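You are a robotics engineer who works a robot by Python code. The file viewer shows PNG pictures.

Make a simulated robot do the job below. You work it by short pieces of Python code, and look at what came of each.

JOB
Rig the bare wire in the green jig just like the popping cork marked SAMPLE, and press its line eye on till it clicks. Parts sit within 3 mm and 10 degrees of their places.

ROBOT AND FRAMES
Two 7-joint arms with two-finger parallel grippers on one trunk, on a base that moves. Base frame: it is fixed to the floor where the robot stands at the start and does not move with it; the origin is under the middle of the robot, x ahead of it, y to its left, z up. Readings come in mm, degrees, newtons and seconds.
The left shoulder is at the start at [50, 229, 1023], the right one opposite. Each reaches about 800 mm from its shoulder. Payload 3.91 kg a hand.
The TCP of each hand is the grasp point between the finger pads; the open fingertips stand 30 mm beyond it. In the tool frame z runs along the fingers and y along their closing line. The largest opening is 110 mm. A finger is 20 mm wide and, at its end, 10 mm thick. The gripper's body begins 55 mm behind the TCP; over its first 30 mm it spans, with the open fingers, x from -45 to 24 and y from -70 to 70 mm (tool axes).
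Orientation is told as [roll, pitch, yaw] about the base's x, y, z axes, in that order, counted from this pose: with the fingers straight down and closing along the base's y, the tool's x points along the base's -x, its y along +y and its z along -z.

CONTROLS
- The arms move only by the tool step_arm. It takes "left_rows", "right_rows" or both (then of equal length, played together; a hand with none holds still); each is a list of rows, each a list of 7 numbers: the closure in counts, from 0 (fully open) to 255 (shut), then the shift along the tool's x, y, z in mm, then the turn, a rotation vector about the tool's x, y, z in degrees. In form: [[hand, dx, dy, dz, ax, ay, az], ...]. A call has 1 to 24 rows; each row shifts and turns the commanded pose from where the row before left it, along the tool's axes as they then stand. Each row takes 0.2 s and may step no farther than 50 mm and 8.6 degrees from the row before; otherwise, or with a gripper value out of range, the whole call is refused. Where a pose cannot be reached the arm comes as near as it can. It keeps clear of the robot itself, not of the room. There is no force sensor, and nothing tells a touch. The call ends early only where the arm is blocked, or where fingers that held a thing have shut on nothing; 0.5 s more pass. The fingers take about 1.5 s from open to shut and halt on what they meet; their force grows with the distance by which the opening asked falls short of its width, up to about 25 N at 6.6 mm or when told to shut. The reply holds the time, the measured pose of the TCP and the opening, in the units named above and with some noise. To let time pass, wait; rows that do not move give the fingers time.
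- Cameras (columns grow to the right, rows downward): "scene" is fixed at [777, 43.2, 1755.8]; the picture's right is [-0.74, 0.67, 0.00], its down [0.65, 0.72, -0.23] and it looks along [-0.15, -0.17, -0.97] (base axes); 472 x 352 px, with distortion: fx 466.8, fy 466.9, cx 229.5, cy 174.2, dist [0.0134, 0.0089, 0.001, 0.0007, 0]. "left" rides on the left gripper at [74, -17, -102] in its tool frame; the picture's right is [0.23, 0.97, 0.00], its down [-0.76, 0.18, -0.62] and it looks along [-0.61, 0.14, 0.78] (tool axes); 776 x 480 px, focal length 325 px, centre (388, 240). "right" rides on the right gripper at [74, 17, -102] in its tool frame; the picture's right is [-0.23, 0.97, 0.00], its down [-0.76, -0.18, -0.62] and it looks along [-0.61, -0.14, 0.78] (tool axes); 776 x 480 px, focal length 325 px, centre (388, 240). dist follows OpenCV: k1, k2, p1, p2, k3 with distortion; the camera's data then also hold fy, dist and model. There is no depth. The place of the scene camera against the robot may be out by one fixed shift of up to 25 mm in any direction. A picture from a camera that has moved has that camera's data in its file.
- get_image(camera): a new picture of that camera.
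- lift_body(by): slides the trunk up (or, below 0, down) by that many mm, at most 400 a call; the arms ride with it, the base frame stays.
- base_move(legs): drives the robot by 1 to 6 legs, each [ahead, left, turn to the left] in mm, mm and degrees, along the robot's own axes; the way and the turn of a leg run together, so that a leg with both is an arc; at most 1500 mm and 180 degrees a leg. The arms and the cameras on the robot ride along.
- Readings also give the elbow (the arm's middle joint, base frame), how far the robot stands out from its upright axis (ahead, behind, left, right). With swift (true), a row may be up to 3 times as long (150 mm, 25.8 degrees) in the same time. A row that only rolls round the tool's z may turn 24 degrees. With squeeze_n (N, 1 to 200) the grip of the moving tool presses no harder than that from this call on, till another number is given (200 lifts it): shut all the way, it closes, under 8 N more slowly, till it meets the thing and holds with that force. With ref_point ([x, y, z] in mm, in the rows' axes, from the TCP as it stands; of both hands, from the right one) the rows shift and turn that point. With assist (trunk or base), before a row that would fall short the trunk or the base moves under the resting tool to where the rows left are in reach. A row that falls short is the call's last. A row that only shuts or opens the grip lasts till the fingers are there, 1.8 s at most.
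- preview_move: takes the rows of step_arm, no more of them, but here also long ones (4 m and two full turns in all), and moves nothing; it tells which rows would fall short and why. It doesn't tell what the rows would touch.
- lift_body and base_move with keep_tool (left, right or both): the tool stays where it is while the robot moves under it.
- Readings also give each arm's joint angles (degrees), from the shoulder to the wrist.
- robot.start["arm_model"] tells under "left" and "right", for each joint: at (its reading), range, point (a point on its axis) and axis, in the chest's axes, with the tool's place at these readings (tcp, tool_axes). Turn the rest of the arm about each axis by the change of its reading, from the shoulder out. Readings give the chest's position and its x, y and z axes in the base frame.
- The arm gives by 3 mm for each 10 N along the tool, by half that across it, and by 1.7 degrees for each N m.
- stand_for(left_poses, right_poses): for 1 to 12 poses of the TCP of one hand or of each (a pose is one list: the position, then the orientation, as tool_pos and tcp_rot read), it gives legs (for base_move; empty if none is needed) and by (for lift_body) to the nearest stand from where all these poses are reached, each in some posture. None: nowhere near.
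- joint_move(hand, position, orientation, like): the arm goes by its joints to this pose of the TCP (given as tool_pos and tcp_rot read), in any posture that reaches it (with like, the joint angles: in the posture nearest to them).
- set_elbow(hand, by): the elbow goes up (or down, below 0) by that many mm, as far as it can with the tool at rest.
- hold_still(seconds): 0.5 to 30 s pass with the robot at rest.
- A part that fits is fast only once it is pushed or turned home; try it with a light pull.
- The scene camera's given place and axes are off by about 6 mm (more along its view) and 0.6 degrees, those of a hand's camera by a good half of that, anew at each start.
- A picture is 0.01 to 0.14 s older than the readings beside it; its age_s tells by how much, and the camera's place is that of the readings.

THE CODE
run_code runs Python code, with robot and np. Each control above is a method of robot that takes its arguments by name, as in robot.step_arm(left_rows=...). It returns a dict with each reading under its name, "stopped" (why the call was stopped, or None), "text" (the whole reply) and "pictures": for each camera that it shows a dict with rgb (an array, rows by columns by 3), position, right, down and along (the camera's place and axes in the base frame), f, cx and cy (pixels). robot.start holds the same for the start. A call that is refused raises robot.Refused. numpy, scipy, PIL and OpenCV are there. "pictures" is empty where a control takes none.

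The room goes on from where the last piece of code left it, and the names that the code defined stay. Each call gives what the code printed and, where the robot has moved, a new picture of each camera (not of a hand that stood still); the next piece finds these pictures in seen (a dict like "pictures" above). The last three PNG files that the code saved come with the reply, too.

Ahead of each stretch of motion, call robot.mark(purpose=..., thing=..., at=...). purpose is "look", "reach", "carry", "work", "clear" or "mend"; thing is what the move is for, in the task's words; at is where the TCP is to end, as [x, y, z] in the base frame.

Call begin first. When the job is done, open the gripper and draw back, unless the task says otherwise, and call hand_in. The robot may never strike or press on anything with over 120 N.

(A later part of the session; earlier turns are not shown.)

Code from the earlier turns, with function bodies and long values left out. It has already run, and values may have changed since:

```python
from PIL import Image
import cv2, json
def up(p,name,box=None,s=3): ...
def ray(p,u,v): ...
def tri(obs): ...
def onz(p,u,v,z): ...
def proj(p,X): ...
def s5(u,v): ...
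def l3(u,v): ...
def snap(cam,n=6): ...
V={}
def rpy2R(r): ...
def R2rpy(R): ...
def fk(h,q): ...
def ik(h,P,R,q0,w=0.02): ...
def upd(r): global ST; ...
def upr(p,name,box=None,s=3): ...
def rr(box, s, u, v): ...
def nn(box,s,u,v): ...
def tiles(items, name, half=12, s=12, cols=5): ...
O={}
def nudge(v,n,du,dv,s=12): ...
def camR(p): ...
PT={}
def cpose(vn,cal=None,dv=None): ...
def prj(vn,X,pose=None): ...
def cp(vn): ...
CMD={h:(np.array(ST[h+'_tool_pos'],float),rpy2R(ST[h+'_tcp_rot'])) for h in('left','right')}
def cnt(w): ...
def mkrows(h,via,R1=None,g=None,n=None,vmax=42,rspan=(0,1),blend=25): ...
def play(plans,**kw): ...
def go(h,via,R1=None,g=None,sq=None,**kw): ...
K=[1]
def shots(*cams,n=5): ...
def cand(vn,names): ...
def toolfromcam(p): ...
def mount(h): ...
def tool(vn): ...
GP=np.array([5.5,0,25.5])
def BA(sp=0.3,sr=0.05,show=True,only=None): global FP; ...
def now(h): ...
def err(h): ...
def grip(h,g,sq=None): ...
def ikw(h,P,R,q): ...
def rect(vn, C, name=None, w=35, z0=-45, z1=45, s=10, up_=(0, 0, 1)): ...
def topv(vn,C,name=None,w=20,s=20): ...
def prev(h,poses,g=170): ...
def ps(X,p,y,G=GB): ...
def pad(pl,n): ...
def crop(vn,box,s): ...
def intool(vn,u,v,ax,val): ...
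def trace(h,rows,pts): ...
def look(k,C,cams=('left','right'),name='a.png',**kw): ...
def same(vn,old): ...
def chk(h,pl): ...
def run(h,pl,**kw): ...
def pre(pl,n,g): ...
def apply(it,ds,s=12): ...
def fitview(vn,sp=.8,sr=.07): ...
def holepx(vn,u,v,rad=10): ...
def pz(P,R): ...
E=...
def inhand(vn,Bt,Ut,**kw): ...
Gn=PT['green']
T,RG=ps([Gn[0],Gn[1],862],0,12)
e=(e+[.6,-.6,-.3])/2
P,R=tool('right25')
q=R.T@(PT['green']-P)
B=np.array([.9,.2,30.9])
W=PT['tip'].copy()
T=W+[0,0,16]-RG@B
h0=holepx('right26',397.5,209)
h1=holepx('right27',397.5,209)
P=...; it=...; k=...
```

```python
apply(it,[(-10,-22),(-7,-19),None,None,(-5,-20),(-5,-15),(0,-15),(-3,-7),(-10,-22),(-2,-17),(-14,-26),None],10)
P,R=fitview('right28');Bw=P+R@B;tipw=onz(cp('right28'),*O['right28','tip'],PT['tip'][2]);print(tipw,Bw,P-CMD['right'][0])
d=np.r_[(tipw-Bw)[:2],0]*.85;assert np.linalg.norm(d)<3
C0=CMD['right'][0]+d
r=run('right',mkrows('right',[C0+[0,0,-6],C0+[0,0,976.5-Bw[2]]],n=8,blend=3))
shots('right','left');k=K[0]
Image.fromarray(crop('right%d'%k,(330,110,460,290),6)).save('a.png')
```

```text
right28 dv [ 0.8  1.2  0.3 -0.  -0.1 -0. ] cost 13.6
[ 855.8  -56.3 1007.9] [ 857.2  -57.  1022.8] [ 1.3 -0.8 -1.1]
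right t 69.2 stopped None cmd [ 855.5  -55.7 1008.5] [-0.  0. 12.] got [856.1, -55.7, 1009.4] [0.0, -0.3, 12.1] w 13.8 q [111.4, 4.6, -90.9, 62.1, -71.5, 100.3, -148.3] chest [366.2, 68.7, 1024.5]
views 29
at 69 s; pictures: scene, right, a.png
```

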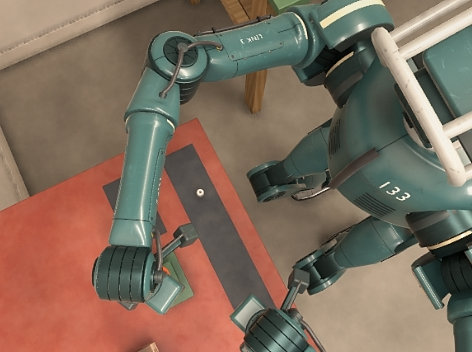

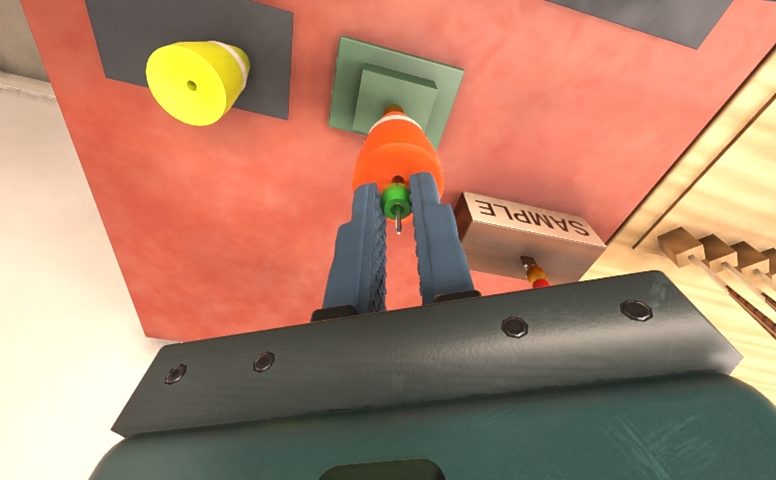

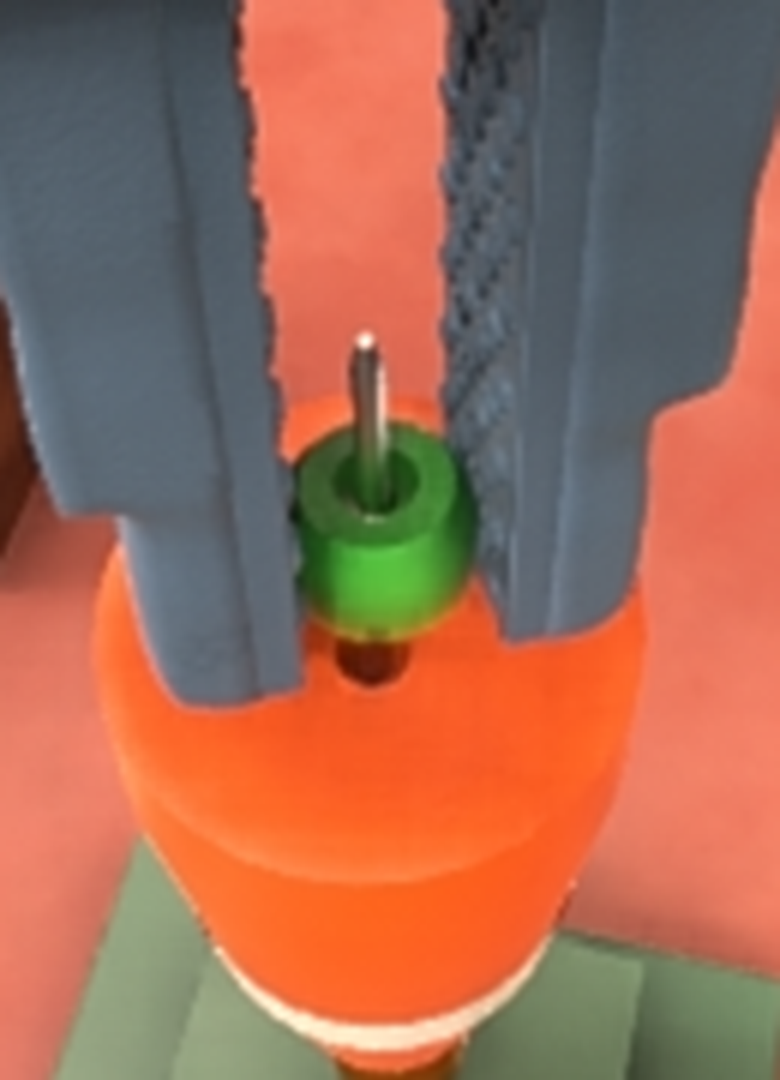

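```python
P=CMD['right'][0];T,Rp_=ps((740,-161,1000),-50,24,GP);hG=-RG[:,0]
robot.mark(purpose='clear',thing='green bead',at=T.tolist())
pl=pre(mkrows('right',[P-45*hG+[0,0,10],T],Rp_,0,n=12,blend=25,rspan=(.12,1)),1,cnt(30))
r=run('right',pl)
E0=np.array([778.4,120.2,820.8])
RE=rpy2R([0,0,74])
robot.mark(purpose='reach',thing='line eye',at=[778.4,120.2,851.3])
r=run('left',mkrows('left',[E0+[0,0,66]],RE,cnt(30),n=13))
shots('left','right','scene');k=str(K[0])
it=cand('right'+k,['b1','b4','s1','s2','s3','s4','yellow','f4','tip'])+cand('left'+k,['m2','m3','s2'])
tiles(it,'b.png',12,10,6)
topv('left'+k,E,'a.png',w=20,s=20);
```

```text
right t 72.5 stopped None cmd [ 725.4 -167.5 1020.6] [  0. -50.  24.] got [727.1, -165.8, 1020.6] [-0.1, -50.0, 23.9] w 110.1 q [108.1, 63.8, -81.5, 134.0, -96.4, 60.8, -140.9] chest [364.9, 68.0, 1023.6]
left t 75.4 stopped None cmd [778.4 120.2 886.8] [ 0.  0. 74.] got [776.9, 121.2, 889.1] [0.4, 0.0, 73.8] w 30.2 q [117.5, 43.4, -111.5, 118.1, -72.9, 79.6, -21.7] chest [365.9, 68.6, 1023.8]
views 30
at 75 s; pictures: scene, right, left, b.png, a.png
```

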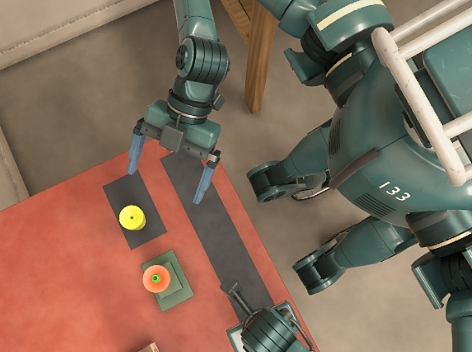

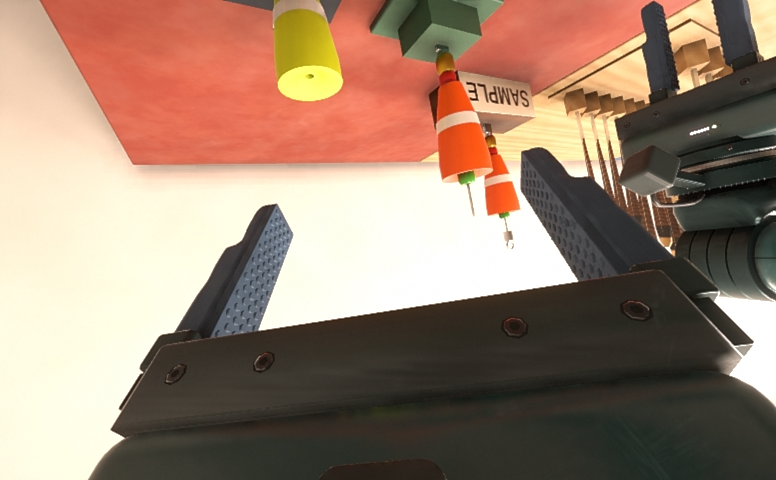

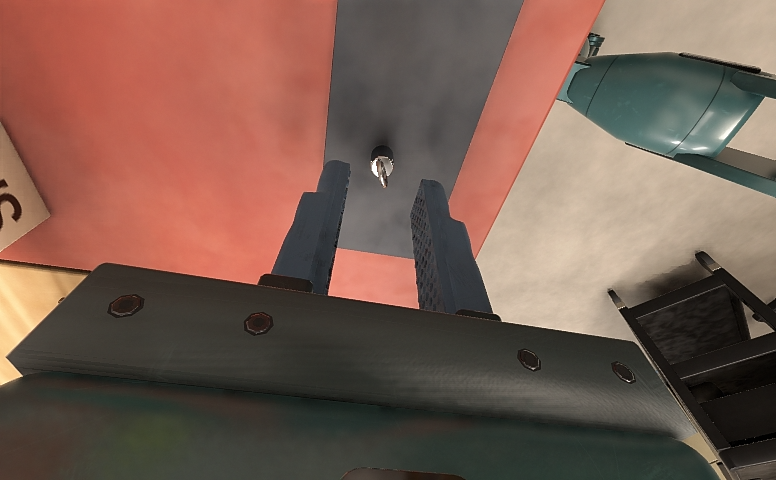

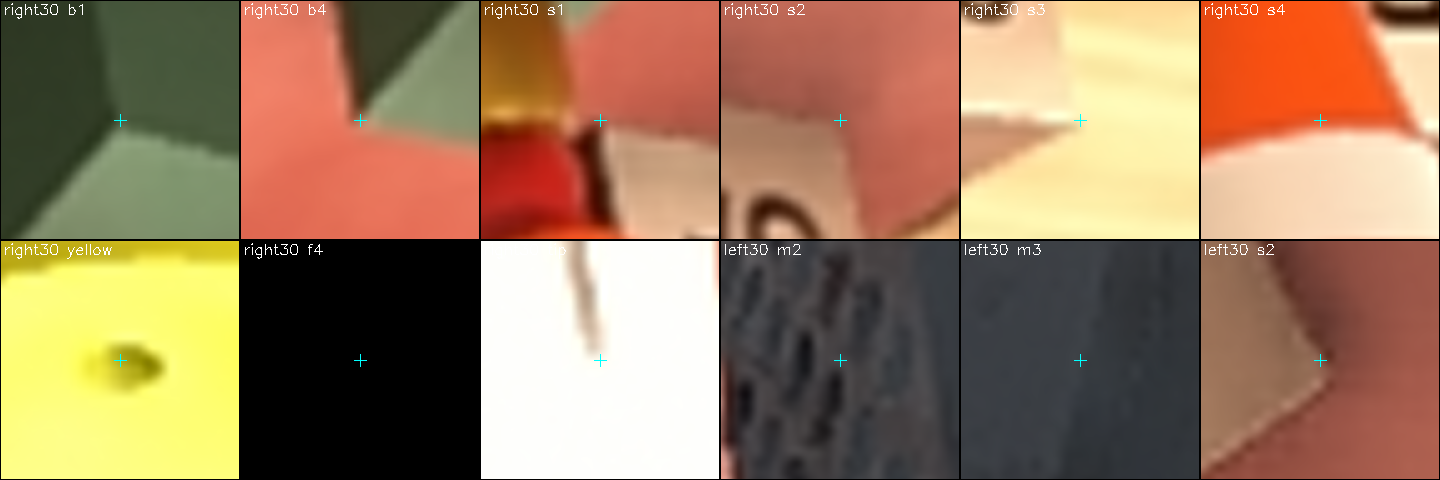

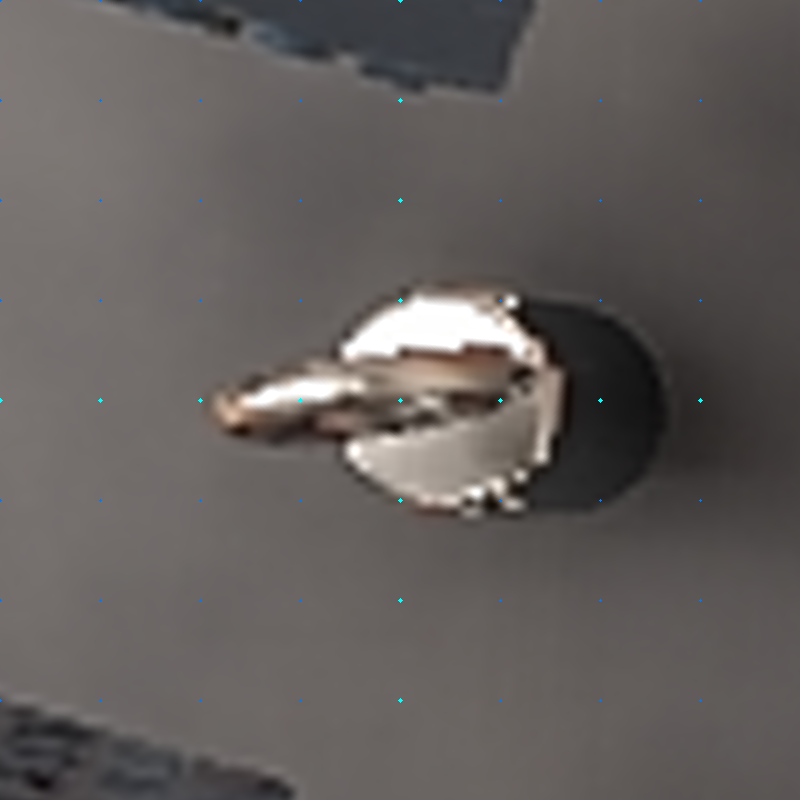

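```python
apply(it,[(-3,6),(-4,4),(2,2),(0,3),(-3,5),None,(3,7),None,(-1,2),None,None,(9,22)],10)
O['left30','ring']=tuple(prj('left30',E+[.25,.9,0]));PT['ring']=E
fitview('right30');P,R=fitview('left30');e=P-CMD['left'][0];print(e)
RE=rpy2R([0,0,80])
r=run('left',mkrows('left',[E0+[0,0,30.8]-.8*e],RE,cnt(30),n=5))
shots('left');k=str(K[0])
def eyemodel(Bw,u,a):
    t=np.linspace(0,2*np.pi,40)[:,None];u=np.array(u,float);a=np.array(a,float);a=a-u*(a@u);a/=np.linalg.norm(a);b=np.cross(u,a)
    c=6*(np.cos(t)*a+np.sin(t)*b)
    return [Bw+c,Bw+14*u+c,Bw+20.5*u+5.8*(np.cos(t)*a+np.sin(t)*u)]
def overlay(vn,curves,half=32,s=12,c=None):
    uv=prj(vn,np.vstack(curves));c=(uv.max(0)+uv.min(0))/2 if c is None else np.array(c);N=2*half*s
    M=np.array([[-1/s,0,c[0]+half],[0,-1/s,c[1]+half]])
    t=cv2.warpAffine(np.array(V[vn]['rgb'],np.float32),M,(N,N),flags=cv2.INTER_CUBIC|cv2.WARP_INVERSE_MAP).clip(0,255)
    t=(255*(t/255)**.7).astype(np.uint8)
    for q in uv:cv2.circle(t,tuple(int(round(x)) for x in (c+half-q)*s),2,(0,255,255),-1)
    cv2.putText(t,vn,(3,14),0,.5,(255,0,255),1)
    return t
def hd(a):return np.array([np.cos(np.radians(a)),np.sin(np.radians(a)),0])
m=eyemodel(E0,[0,0,1],hd(100))
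Image.fromarray(np.hstack([overlay(v,m,s=10) for v in('left14','left'+k)])).save('a.png')
it=cand('left'+k,['m2','m3','s2']);tiles(it,'b.png',12,10,3)
P,R=tool('left'+k);print(R.T@(E0-P))
```

```text
right30 dv [ 0.1 -0.1 -0.4  0.  -0.   0. ] cost 3.8
left30 dv [ 0.2 -0.7 -0.5  0.  -0.   0.1] cost 3.9
[0.2 0.1 0.6]
left t 76.8 stopped None cmd [778.2 120.1 851.1] [ 0.  0. 80.] got [777.8, 120.1, 852.1] [0.0, 0.2, 79.8] w 29.8 q [115.2, 42.7, -115.5, 119.3, -77.3, 74.4, -14.1] chest [366.1, 69.0, 1023.5]
views 31
[-0.5 -1.  30.8]
at 77 s; pictures: scene, left, a.png, b.png
```

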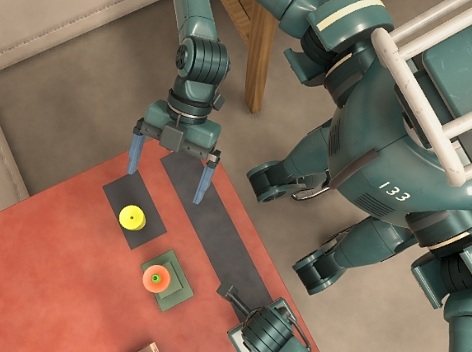

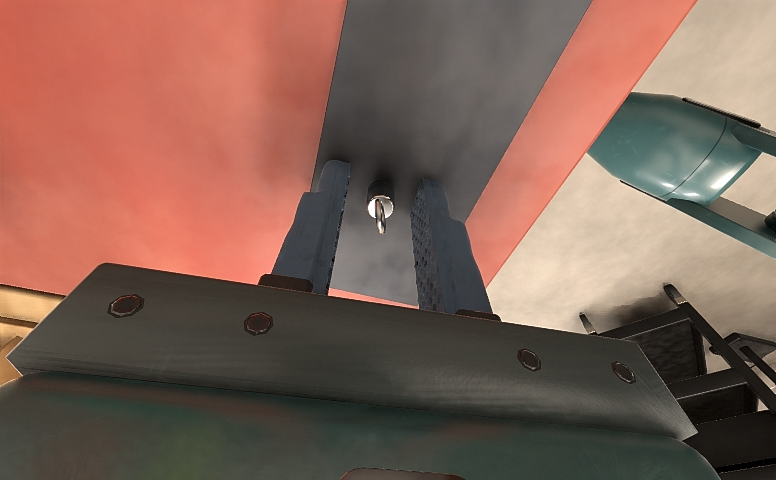

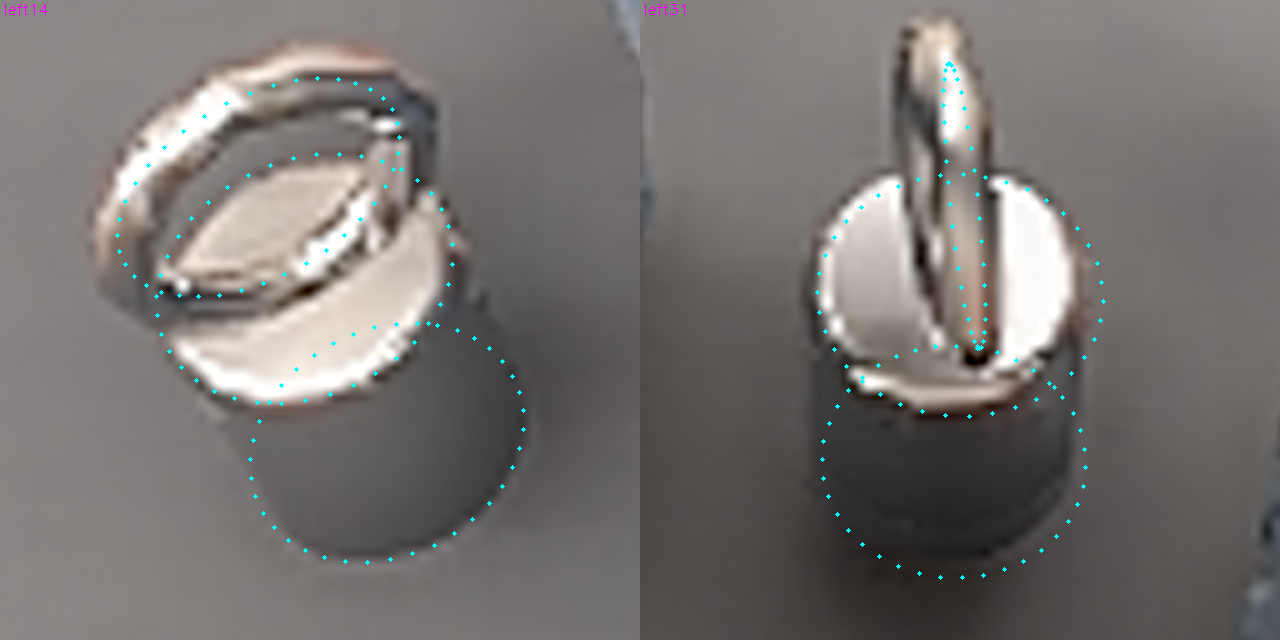

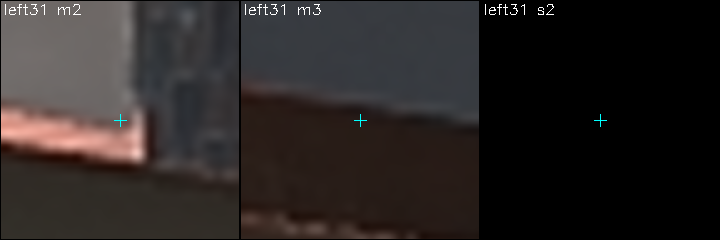

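```python
apply(it,[None]*3)
AE=R.T@hd(100);BE=np.array([-.9,-.3,30.6])
r=grip('left',255,200);shots('left')
def eyeov(v,Bt=None,**kw):
    P,R=tool(v);Bt=BE if Bt is None else Bt
    return overlay(v,eyemodel(P+R@Bt,-R[:,2],R@AE),**kw)
Image.fromarray(np.hstack([eyeov(v,s=10) for v in('left31','left32')])).save('a.png')
```

```text
left t 77.7 stopped None cmd [778.2 120.1 851.1] [ 0.  0. 80.] got [777.7, 120.2, 852.8] [0.0, 0.0, 80.0] w 10.4 q [115.2, 42.6, -115.5, 119.1, -77.3, 74.6, -14.1] chest [366.1, 68.9, 1023.5]
views 32
at 78 s; pictures: scene, left, a.png
```

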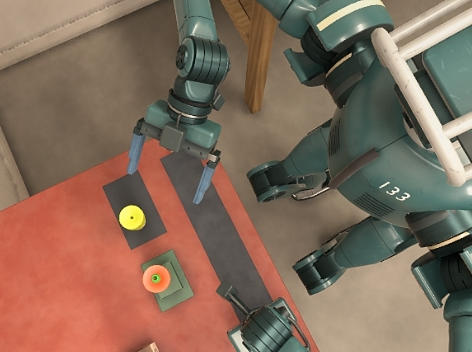

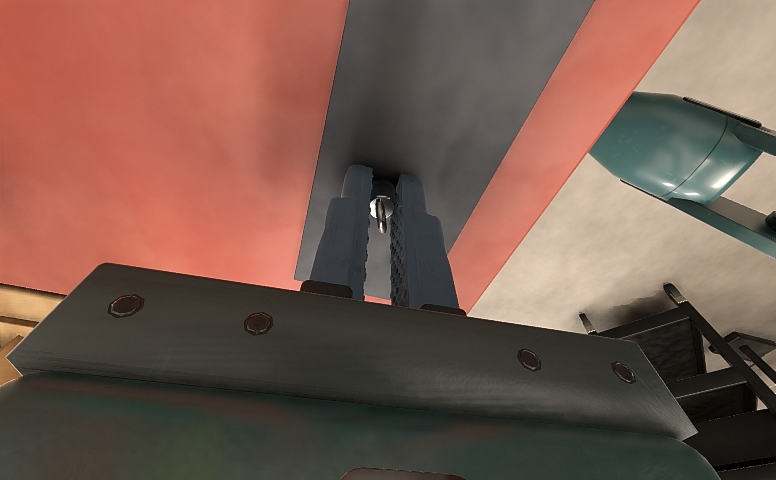

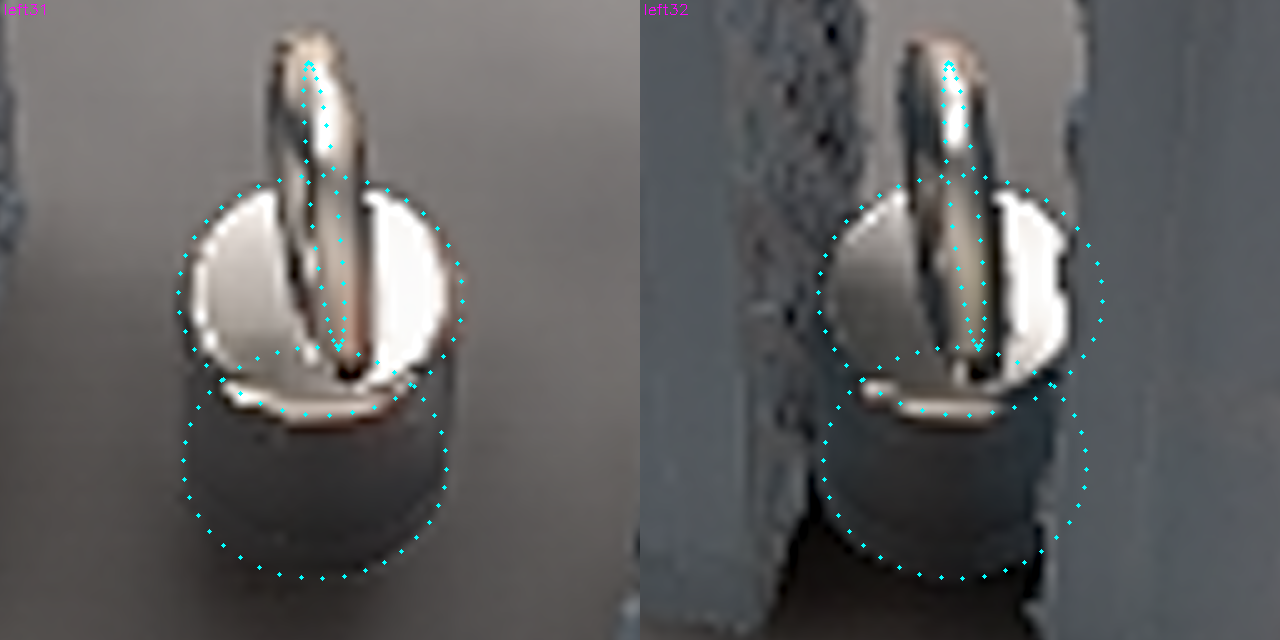

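```python
BE=np.array([-.65,-.1,30.8]);W=PT['tip'].copy();RW=rpy2R([0,0,54])
T=W+[0,0,14]-RW@BE
robot.mark(purpose='carry',thing='line eye',at=(W-RW@BE).tolist())
P=CMD['left'][0];d=np.r_[(T-P)[:2],0];d/=np.linalg.norm(d)
r=run('left',mkrows('left',[P+[0,0,70],T-70*d+[0,0,8],T],RW,n=15,blend=[35,45],rspan=(.1,.9)))
shots('left','right');k=str(K[0]);print(V['right'+k]['position'],V['right30']['position'])
it=cand('left'+k,['b1','b4','b2','m2','m3','s1','s4','s3','tip'])+cand('right'+k,['b1','b4','s2','s3','yellow','tip'])
tiles(it,'b.png',12,10,6)
Image.fromarray(np.hstack([eyeov(v,s=8,half=42) for v in('left32','left'+k)])).save('a.png')
look(k,W,('right',),'c.png',w=25,z0=-40,z1=45,s=12)
```

```text
left t 81.2 stopped None cmd [ 855.3  -56.7 1052.7] [ 0.  0. 54.] got [854.8, -58.5, 1052.6] [0.0, -0.2, 53.7] w 10.4 q [119.9, 4.4, -98.2, 57.9, -61.8, 101.2, -57.0] chest [365.1, 69.4, 1024.0]
views 33
[ 605.  -202.5 1029.2] [ 605.  -202.6 1029.1]
at 81 s; pictures: scene, left, b.png, a.png, c.png
```

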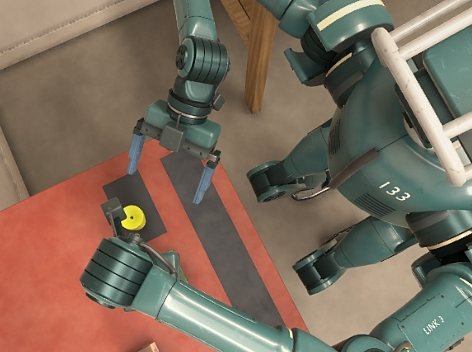

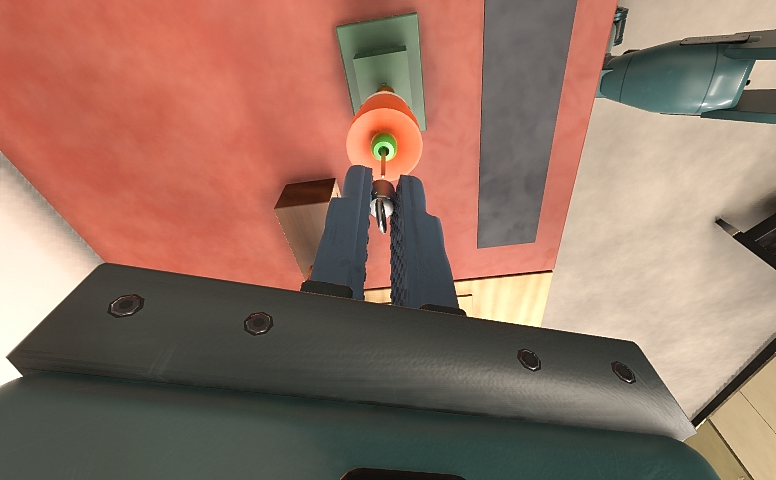

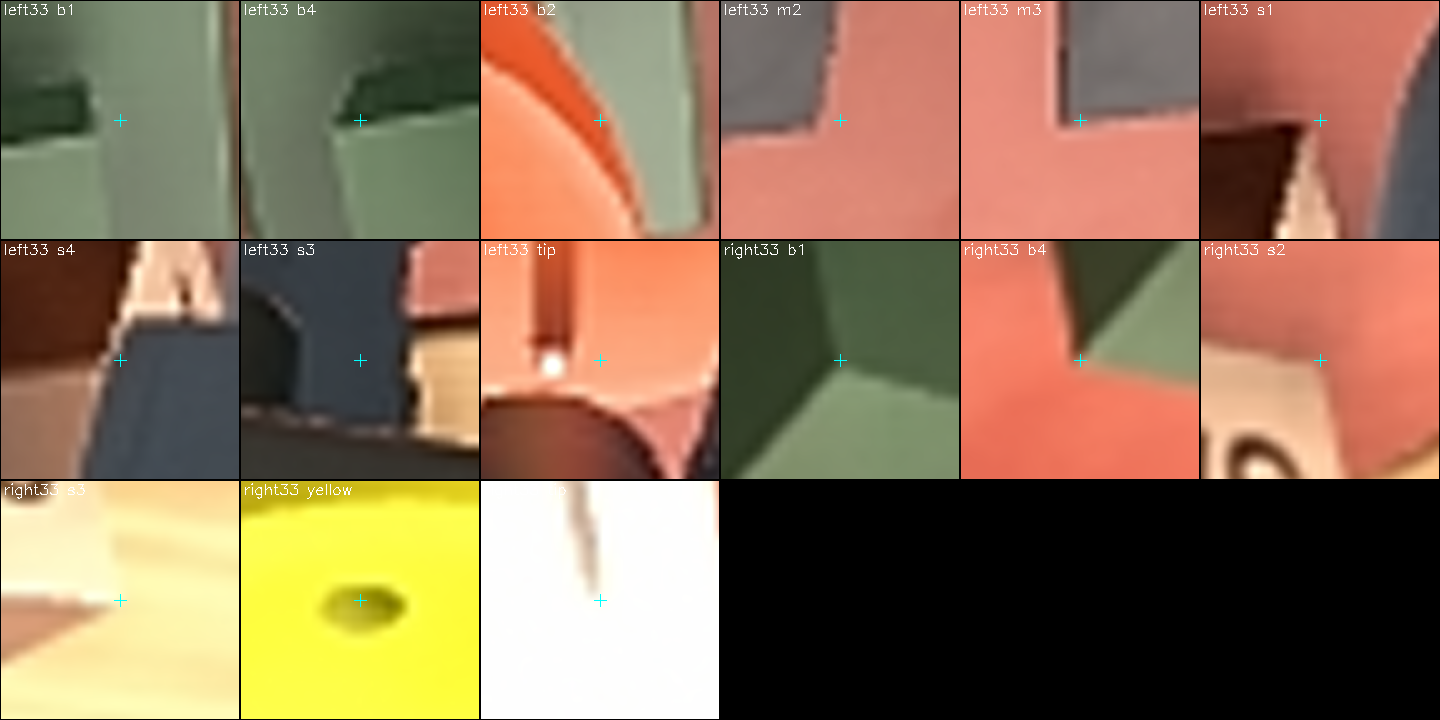

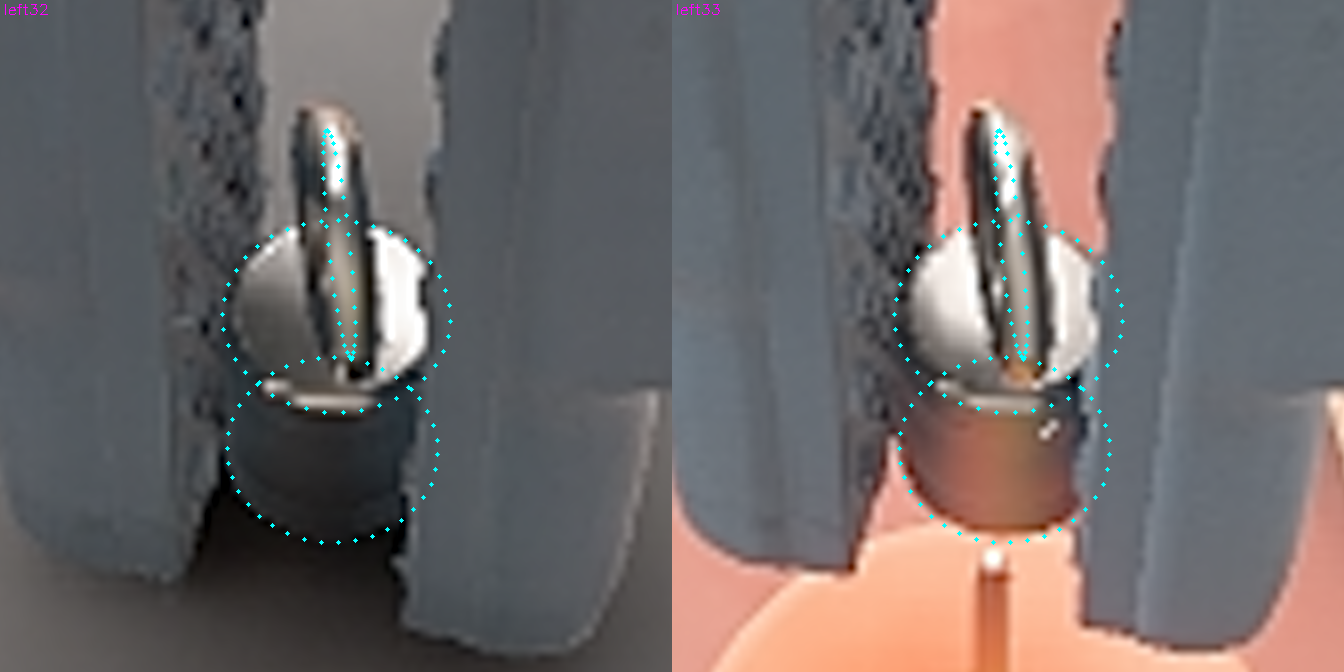

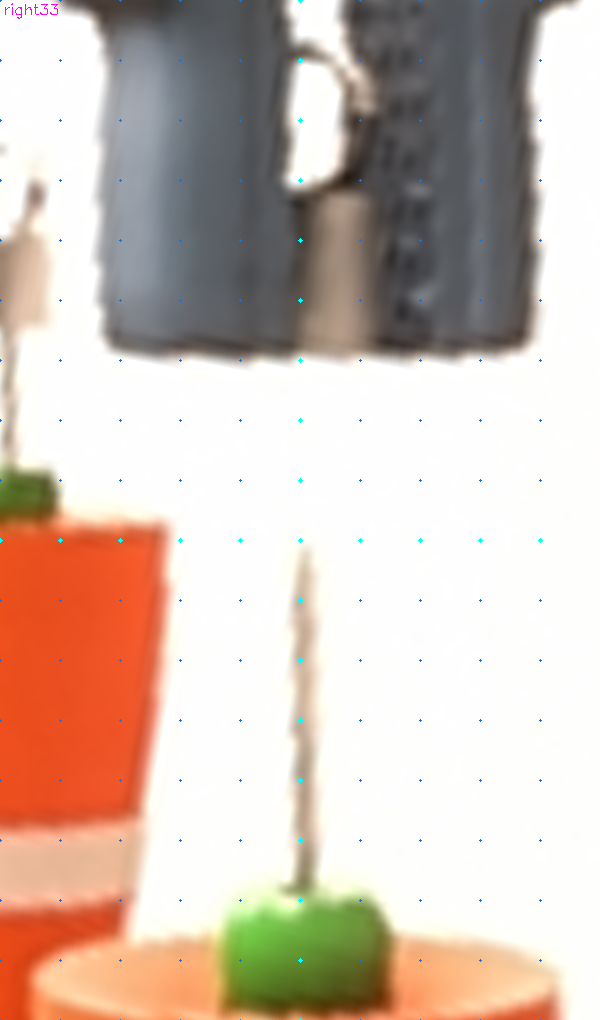

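```python
apply(it,[(-22,14),(-27,11),None,(-25,12),(-20,9),(-10,0),None,None,(-47,6),(-3,6),(-4,4),(0,3),(-3,5),(3,8),(-4,0)],10)
P,R=fitview('left33');fitview('right33');BE=np.array([-.65,-.1,30.4]);Bw=P+R@BE
print(Bw,PT['tip'],P-CMD['left'][0],R.T@(PT['tip']-P))
for z in(45,45.7,46.4):print(intool('left33',*O['left33','tip'],[0,0,1],z))
BA(sp=.9,sr=.08,only=['tip','wb'])
P,R=tool('left33');print(P+R@BE,R.T@(PT['tip']-P))
f=[P+np.array([[x,s*y,z] for z in np.linspace(12,30,8)])@R.T for x in(-9.7,9.7) for s in(-1,1) for y in(6.1,)]
Image.fromarray(overlay('right33',eyemodel(P+R@BE,-R[:,2],R@AE)+f+[PT['tip'][None]],half=40,s=12)).save('a.png')
```

```text
left33 dv [ 2.1 -0.  -0.8  0.1  0.  -0.1] cost 26.5
right33 dv [ 0.1 -0.  -0.6  0.  -0.  -0. ] cost 3.4
[ 856.3  -56.8 1021.8] [ 855.8  -56.3 1007.9] [ 0.4 -0.7 -0.5] [-0.8  0.6 44.3]
[-1.1  0.5 45. ]
[-1.4  0.6 45.7]
[-1.8  0.7 46.4]
cost 176.9 dof 363 FP [0.92, 29.78, 9.69]
scene [-7.2, -6.53, -0.44, 0.43, 0.14, -0.08] [2.49, 2.28, 1.37, 0.14, 0.15, 0.09]
left [2.7, -0.01, 3.27, 0.01, -0.13, 0.19] [0.19, 0.31, 0.44, 0.06, 0.06, 0.05]
right [-3.42, -2.02, -1.48, 0.08, -0.22, 0.12] [0.2, 0.32, 0.43, 0.06, 0.06, 0.05]
left0 [-0.33, 0.25, -0.54, -0.02, -0.03, 0.0] max m4 0.4
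left1 [-0.65, 0.15, -0.33, -0.04, 0.03, 0.05] max f2 0.58
left13 [-0.57, 0.34, 0.67, -0.02, -0.02, 0.01] max m3 0.12
left14 [-0.1, -0.1, -0.23, 0.01, -0.0, 0.01] max m2 0.03
left17 [0.16, -0.23, 0.19, 0.05, 0.02, 0.02] max b2 0.42
left2 [-0.34, -0.58, -0.14, 0.0, -0.01, -0.08] max f2 0.49
left3 [0.25, 0.01, -0.25, -0.02, -0.0, 0.02] max f2 0.56
left30 [-0.06, -1.06, -0.13, 0.03, -0.01, 0.03] max s2 0.06
left33 [2.02, -0.09, -0.77, 0.04, 0.04, -0.1] max s1 0.65
left4 [0.05, 0.66, -0.93, -0.02, -0.01, 0.03] max b2 0.27
left6 [0.47, -0.54, 0.49, -0.01, -0.01, 0.05] max s4 0.14
left7 [0.25, -0.06, -0.35, 0.03, 0.0, -0.01] max s4 0.42
right0 [0.34, 0.72, -0.07, -0.06, 0.03, -0.01] max m1 0.15
right1 [0.07, -0.28, -0.33, 0.02, 0.05, 0.0] max b4 0.69
right13 [0.4, -0.64, -0.69, 0.03, 0.03, -0.01] max b2 0.21
right19 [-1.13, -0.5, -0.3, 0.04, 0.0, -0.03] max f2 0.35
right20 [0.14, -1.57, 1.42, 0.02, -0.02, -0.0] max b1 0.19
right22 [0.68, 0.1, 0.4, -0.08, -0.03, 0.03] max s3 0.21
right24 [0.23, 0.48, -0.24, -0.02, -0.02, 0.03] max m4 0.27
right25 [-0.44, -0.57, -0.24, 0.02, 0.0, 0.0] max m4 0.13
right28 [0.77, 1.19, 0.64, -0.02, -0.04, -0.04] max s4 0.48
right30 [0.02, -0.11, -0.22, 0.01, 0.01, 0.02] max b4 0.19
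right33 [0.14, -0.0, -0.48, 0.01, -0.0, 0.01] max s3 0.16
right6 [0.4, 1.23, 2.26, -0.02, 0.03, -0.03] max yellow 0.38
right7 [0.01, -0.39, 0.1, 0.04, -0.01, -0.01] max m4 0.19
right8 [-1.03, 1.14, 0.06, -0.02, -0.03, 0.03] max bh 0.11
scene0 [0.0] max b4 0.48
tip [ 855.9  -56.3 1007.8] [0.4 0.3 0.4]
wb [856.1 -56.5 862.2] [0.5 0.3 0.5]
[ 856.3  -56.8 1021.8] [-0.8  0.5 44.4]
at 81 s; pictures: a.png
```

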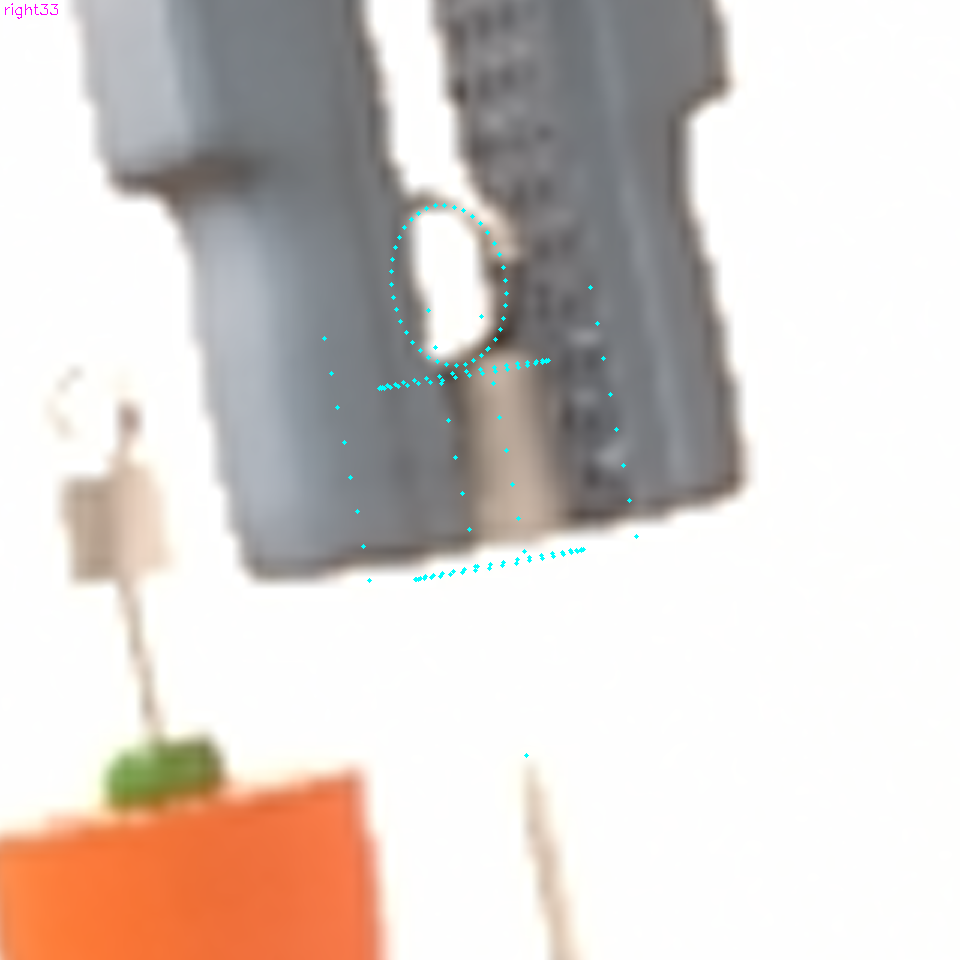

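```python
C0=CMD['left'][0]+R@[-.5,.65,0]
r=run('left',mkrows('left',[C0+[0,0,-5],C0+[0,0,-17.5]],n=6,blend=2))
def status():
    shots('left','right');k=str(K[0]);same('right'+k,'right33')
    Image.fromarray(np.hstack([eyeov(v,s=7,half=50) for v in('left33','left'+k)])).save('a.png')
    Image.fromarray(np.hstack([rect(v,W,w=22,z0=-40,z1=45,s=11) for v in('right33','right%d'%(K[0]-1),'right'+k)])).save('b.png')
    print('tool',tool('left'+k)[0])
status()
```

```text
left t 82.6 stopped None cmd [ 855.1  -55.9 1035.2] [ 0.  0. 54.] got [854.9, -57.2, 1034.9] [0.0, -0.2, 53.7] w 10.4 q [119.5, 5.7, -100.2, 61.4, -61.0, 98.3, -55.9] chest [365.1, 69.3, 1023.7]
views 34
tool [ 855.6  -56.3 1034.8]
at 83 s; pictures: scene, left, a.png, b.png
```

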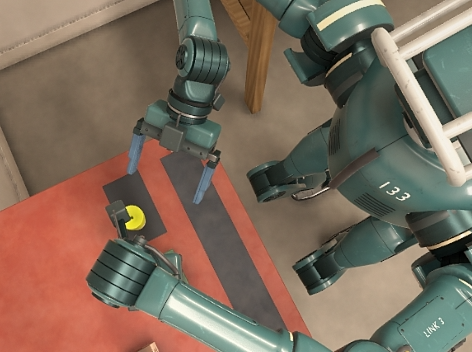

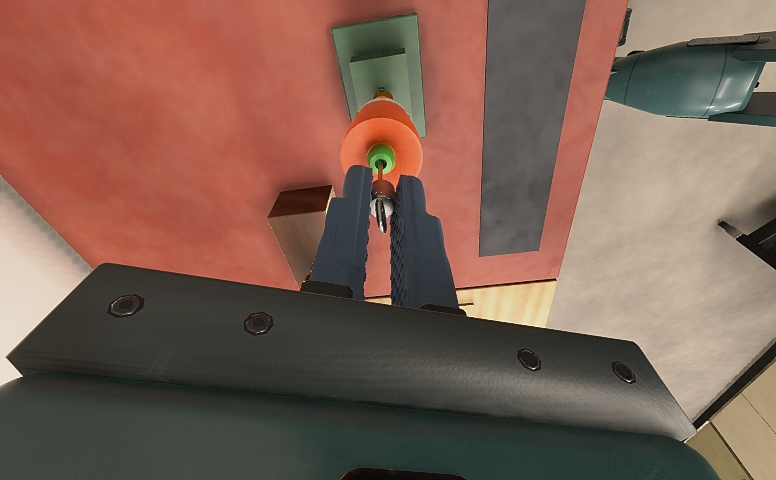

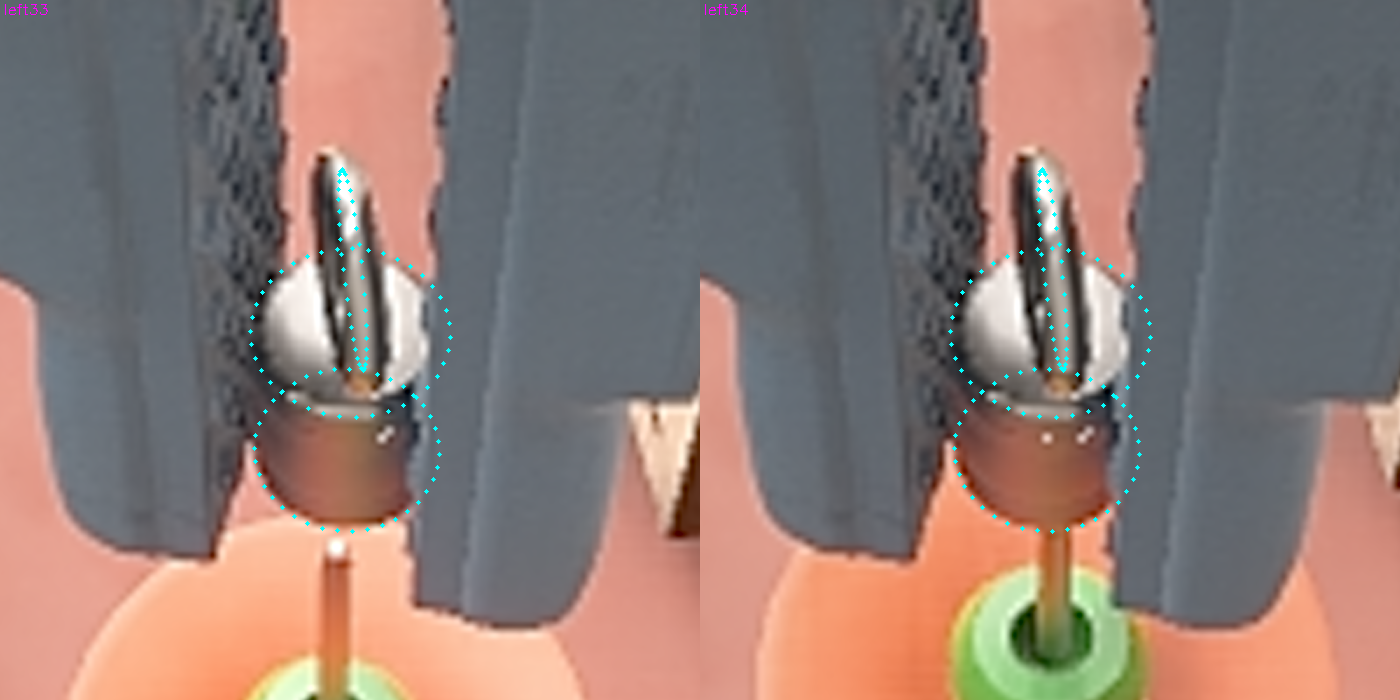

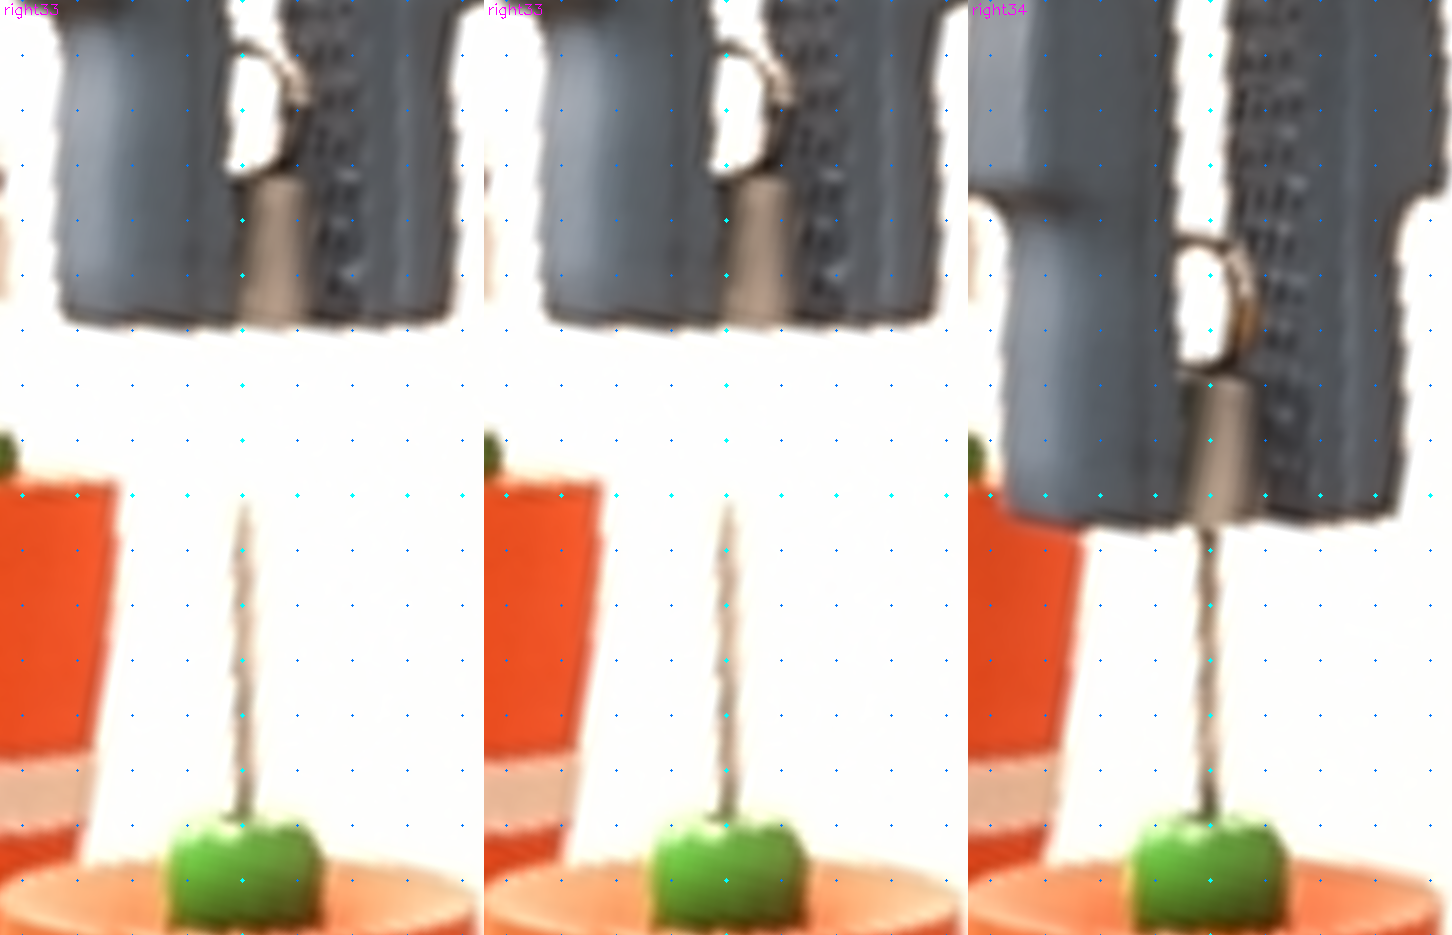

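```python
C0=CMD['left'][0]+RW@[0,-.3,0]
robot.mark(purpose='work',thing='line eye',at=(C0+[0,0,-9.6]).tolist())
r=run('left',mkrows('left',[C0+[0,0,-13.5]],n=7))
status()
```

```text
left t 84.2 stopped None cmd [ 855.3  -56.1 1021.7] [ 0.  0. 54.] got [854.3, -56.1, 1026.7] [-0.4, -0.1, 53.8] w 10.4 q [118.9, 6.4, -100.4, 63.1, -61.6, 97.0, -55.1] chest [364.6, 69.6, 1023.3]
views 35
tool [ 855.5  -54.9 1026.4]
at 84 s; pictures: scene, left, a.png, b.png
```

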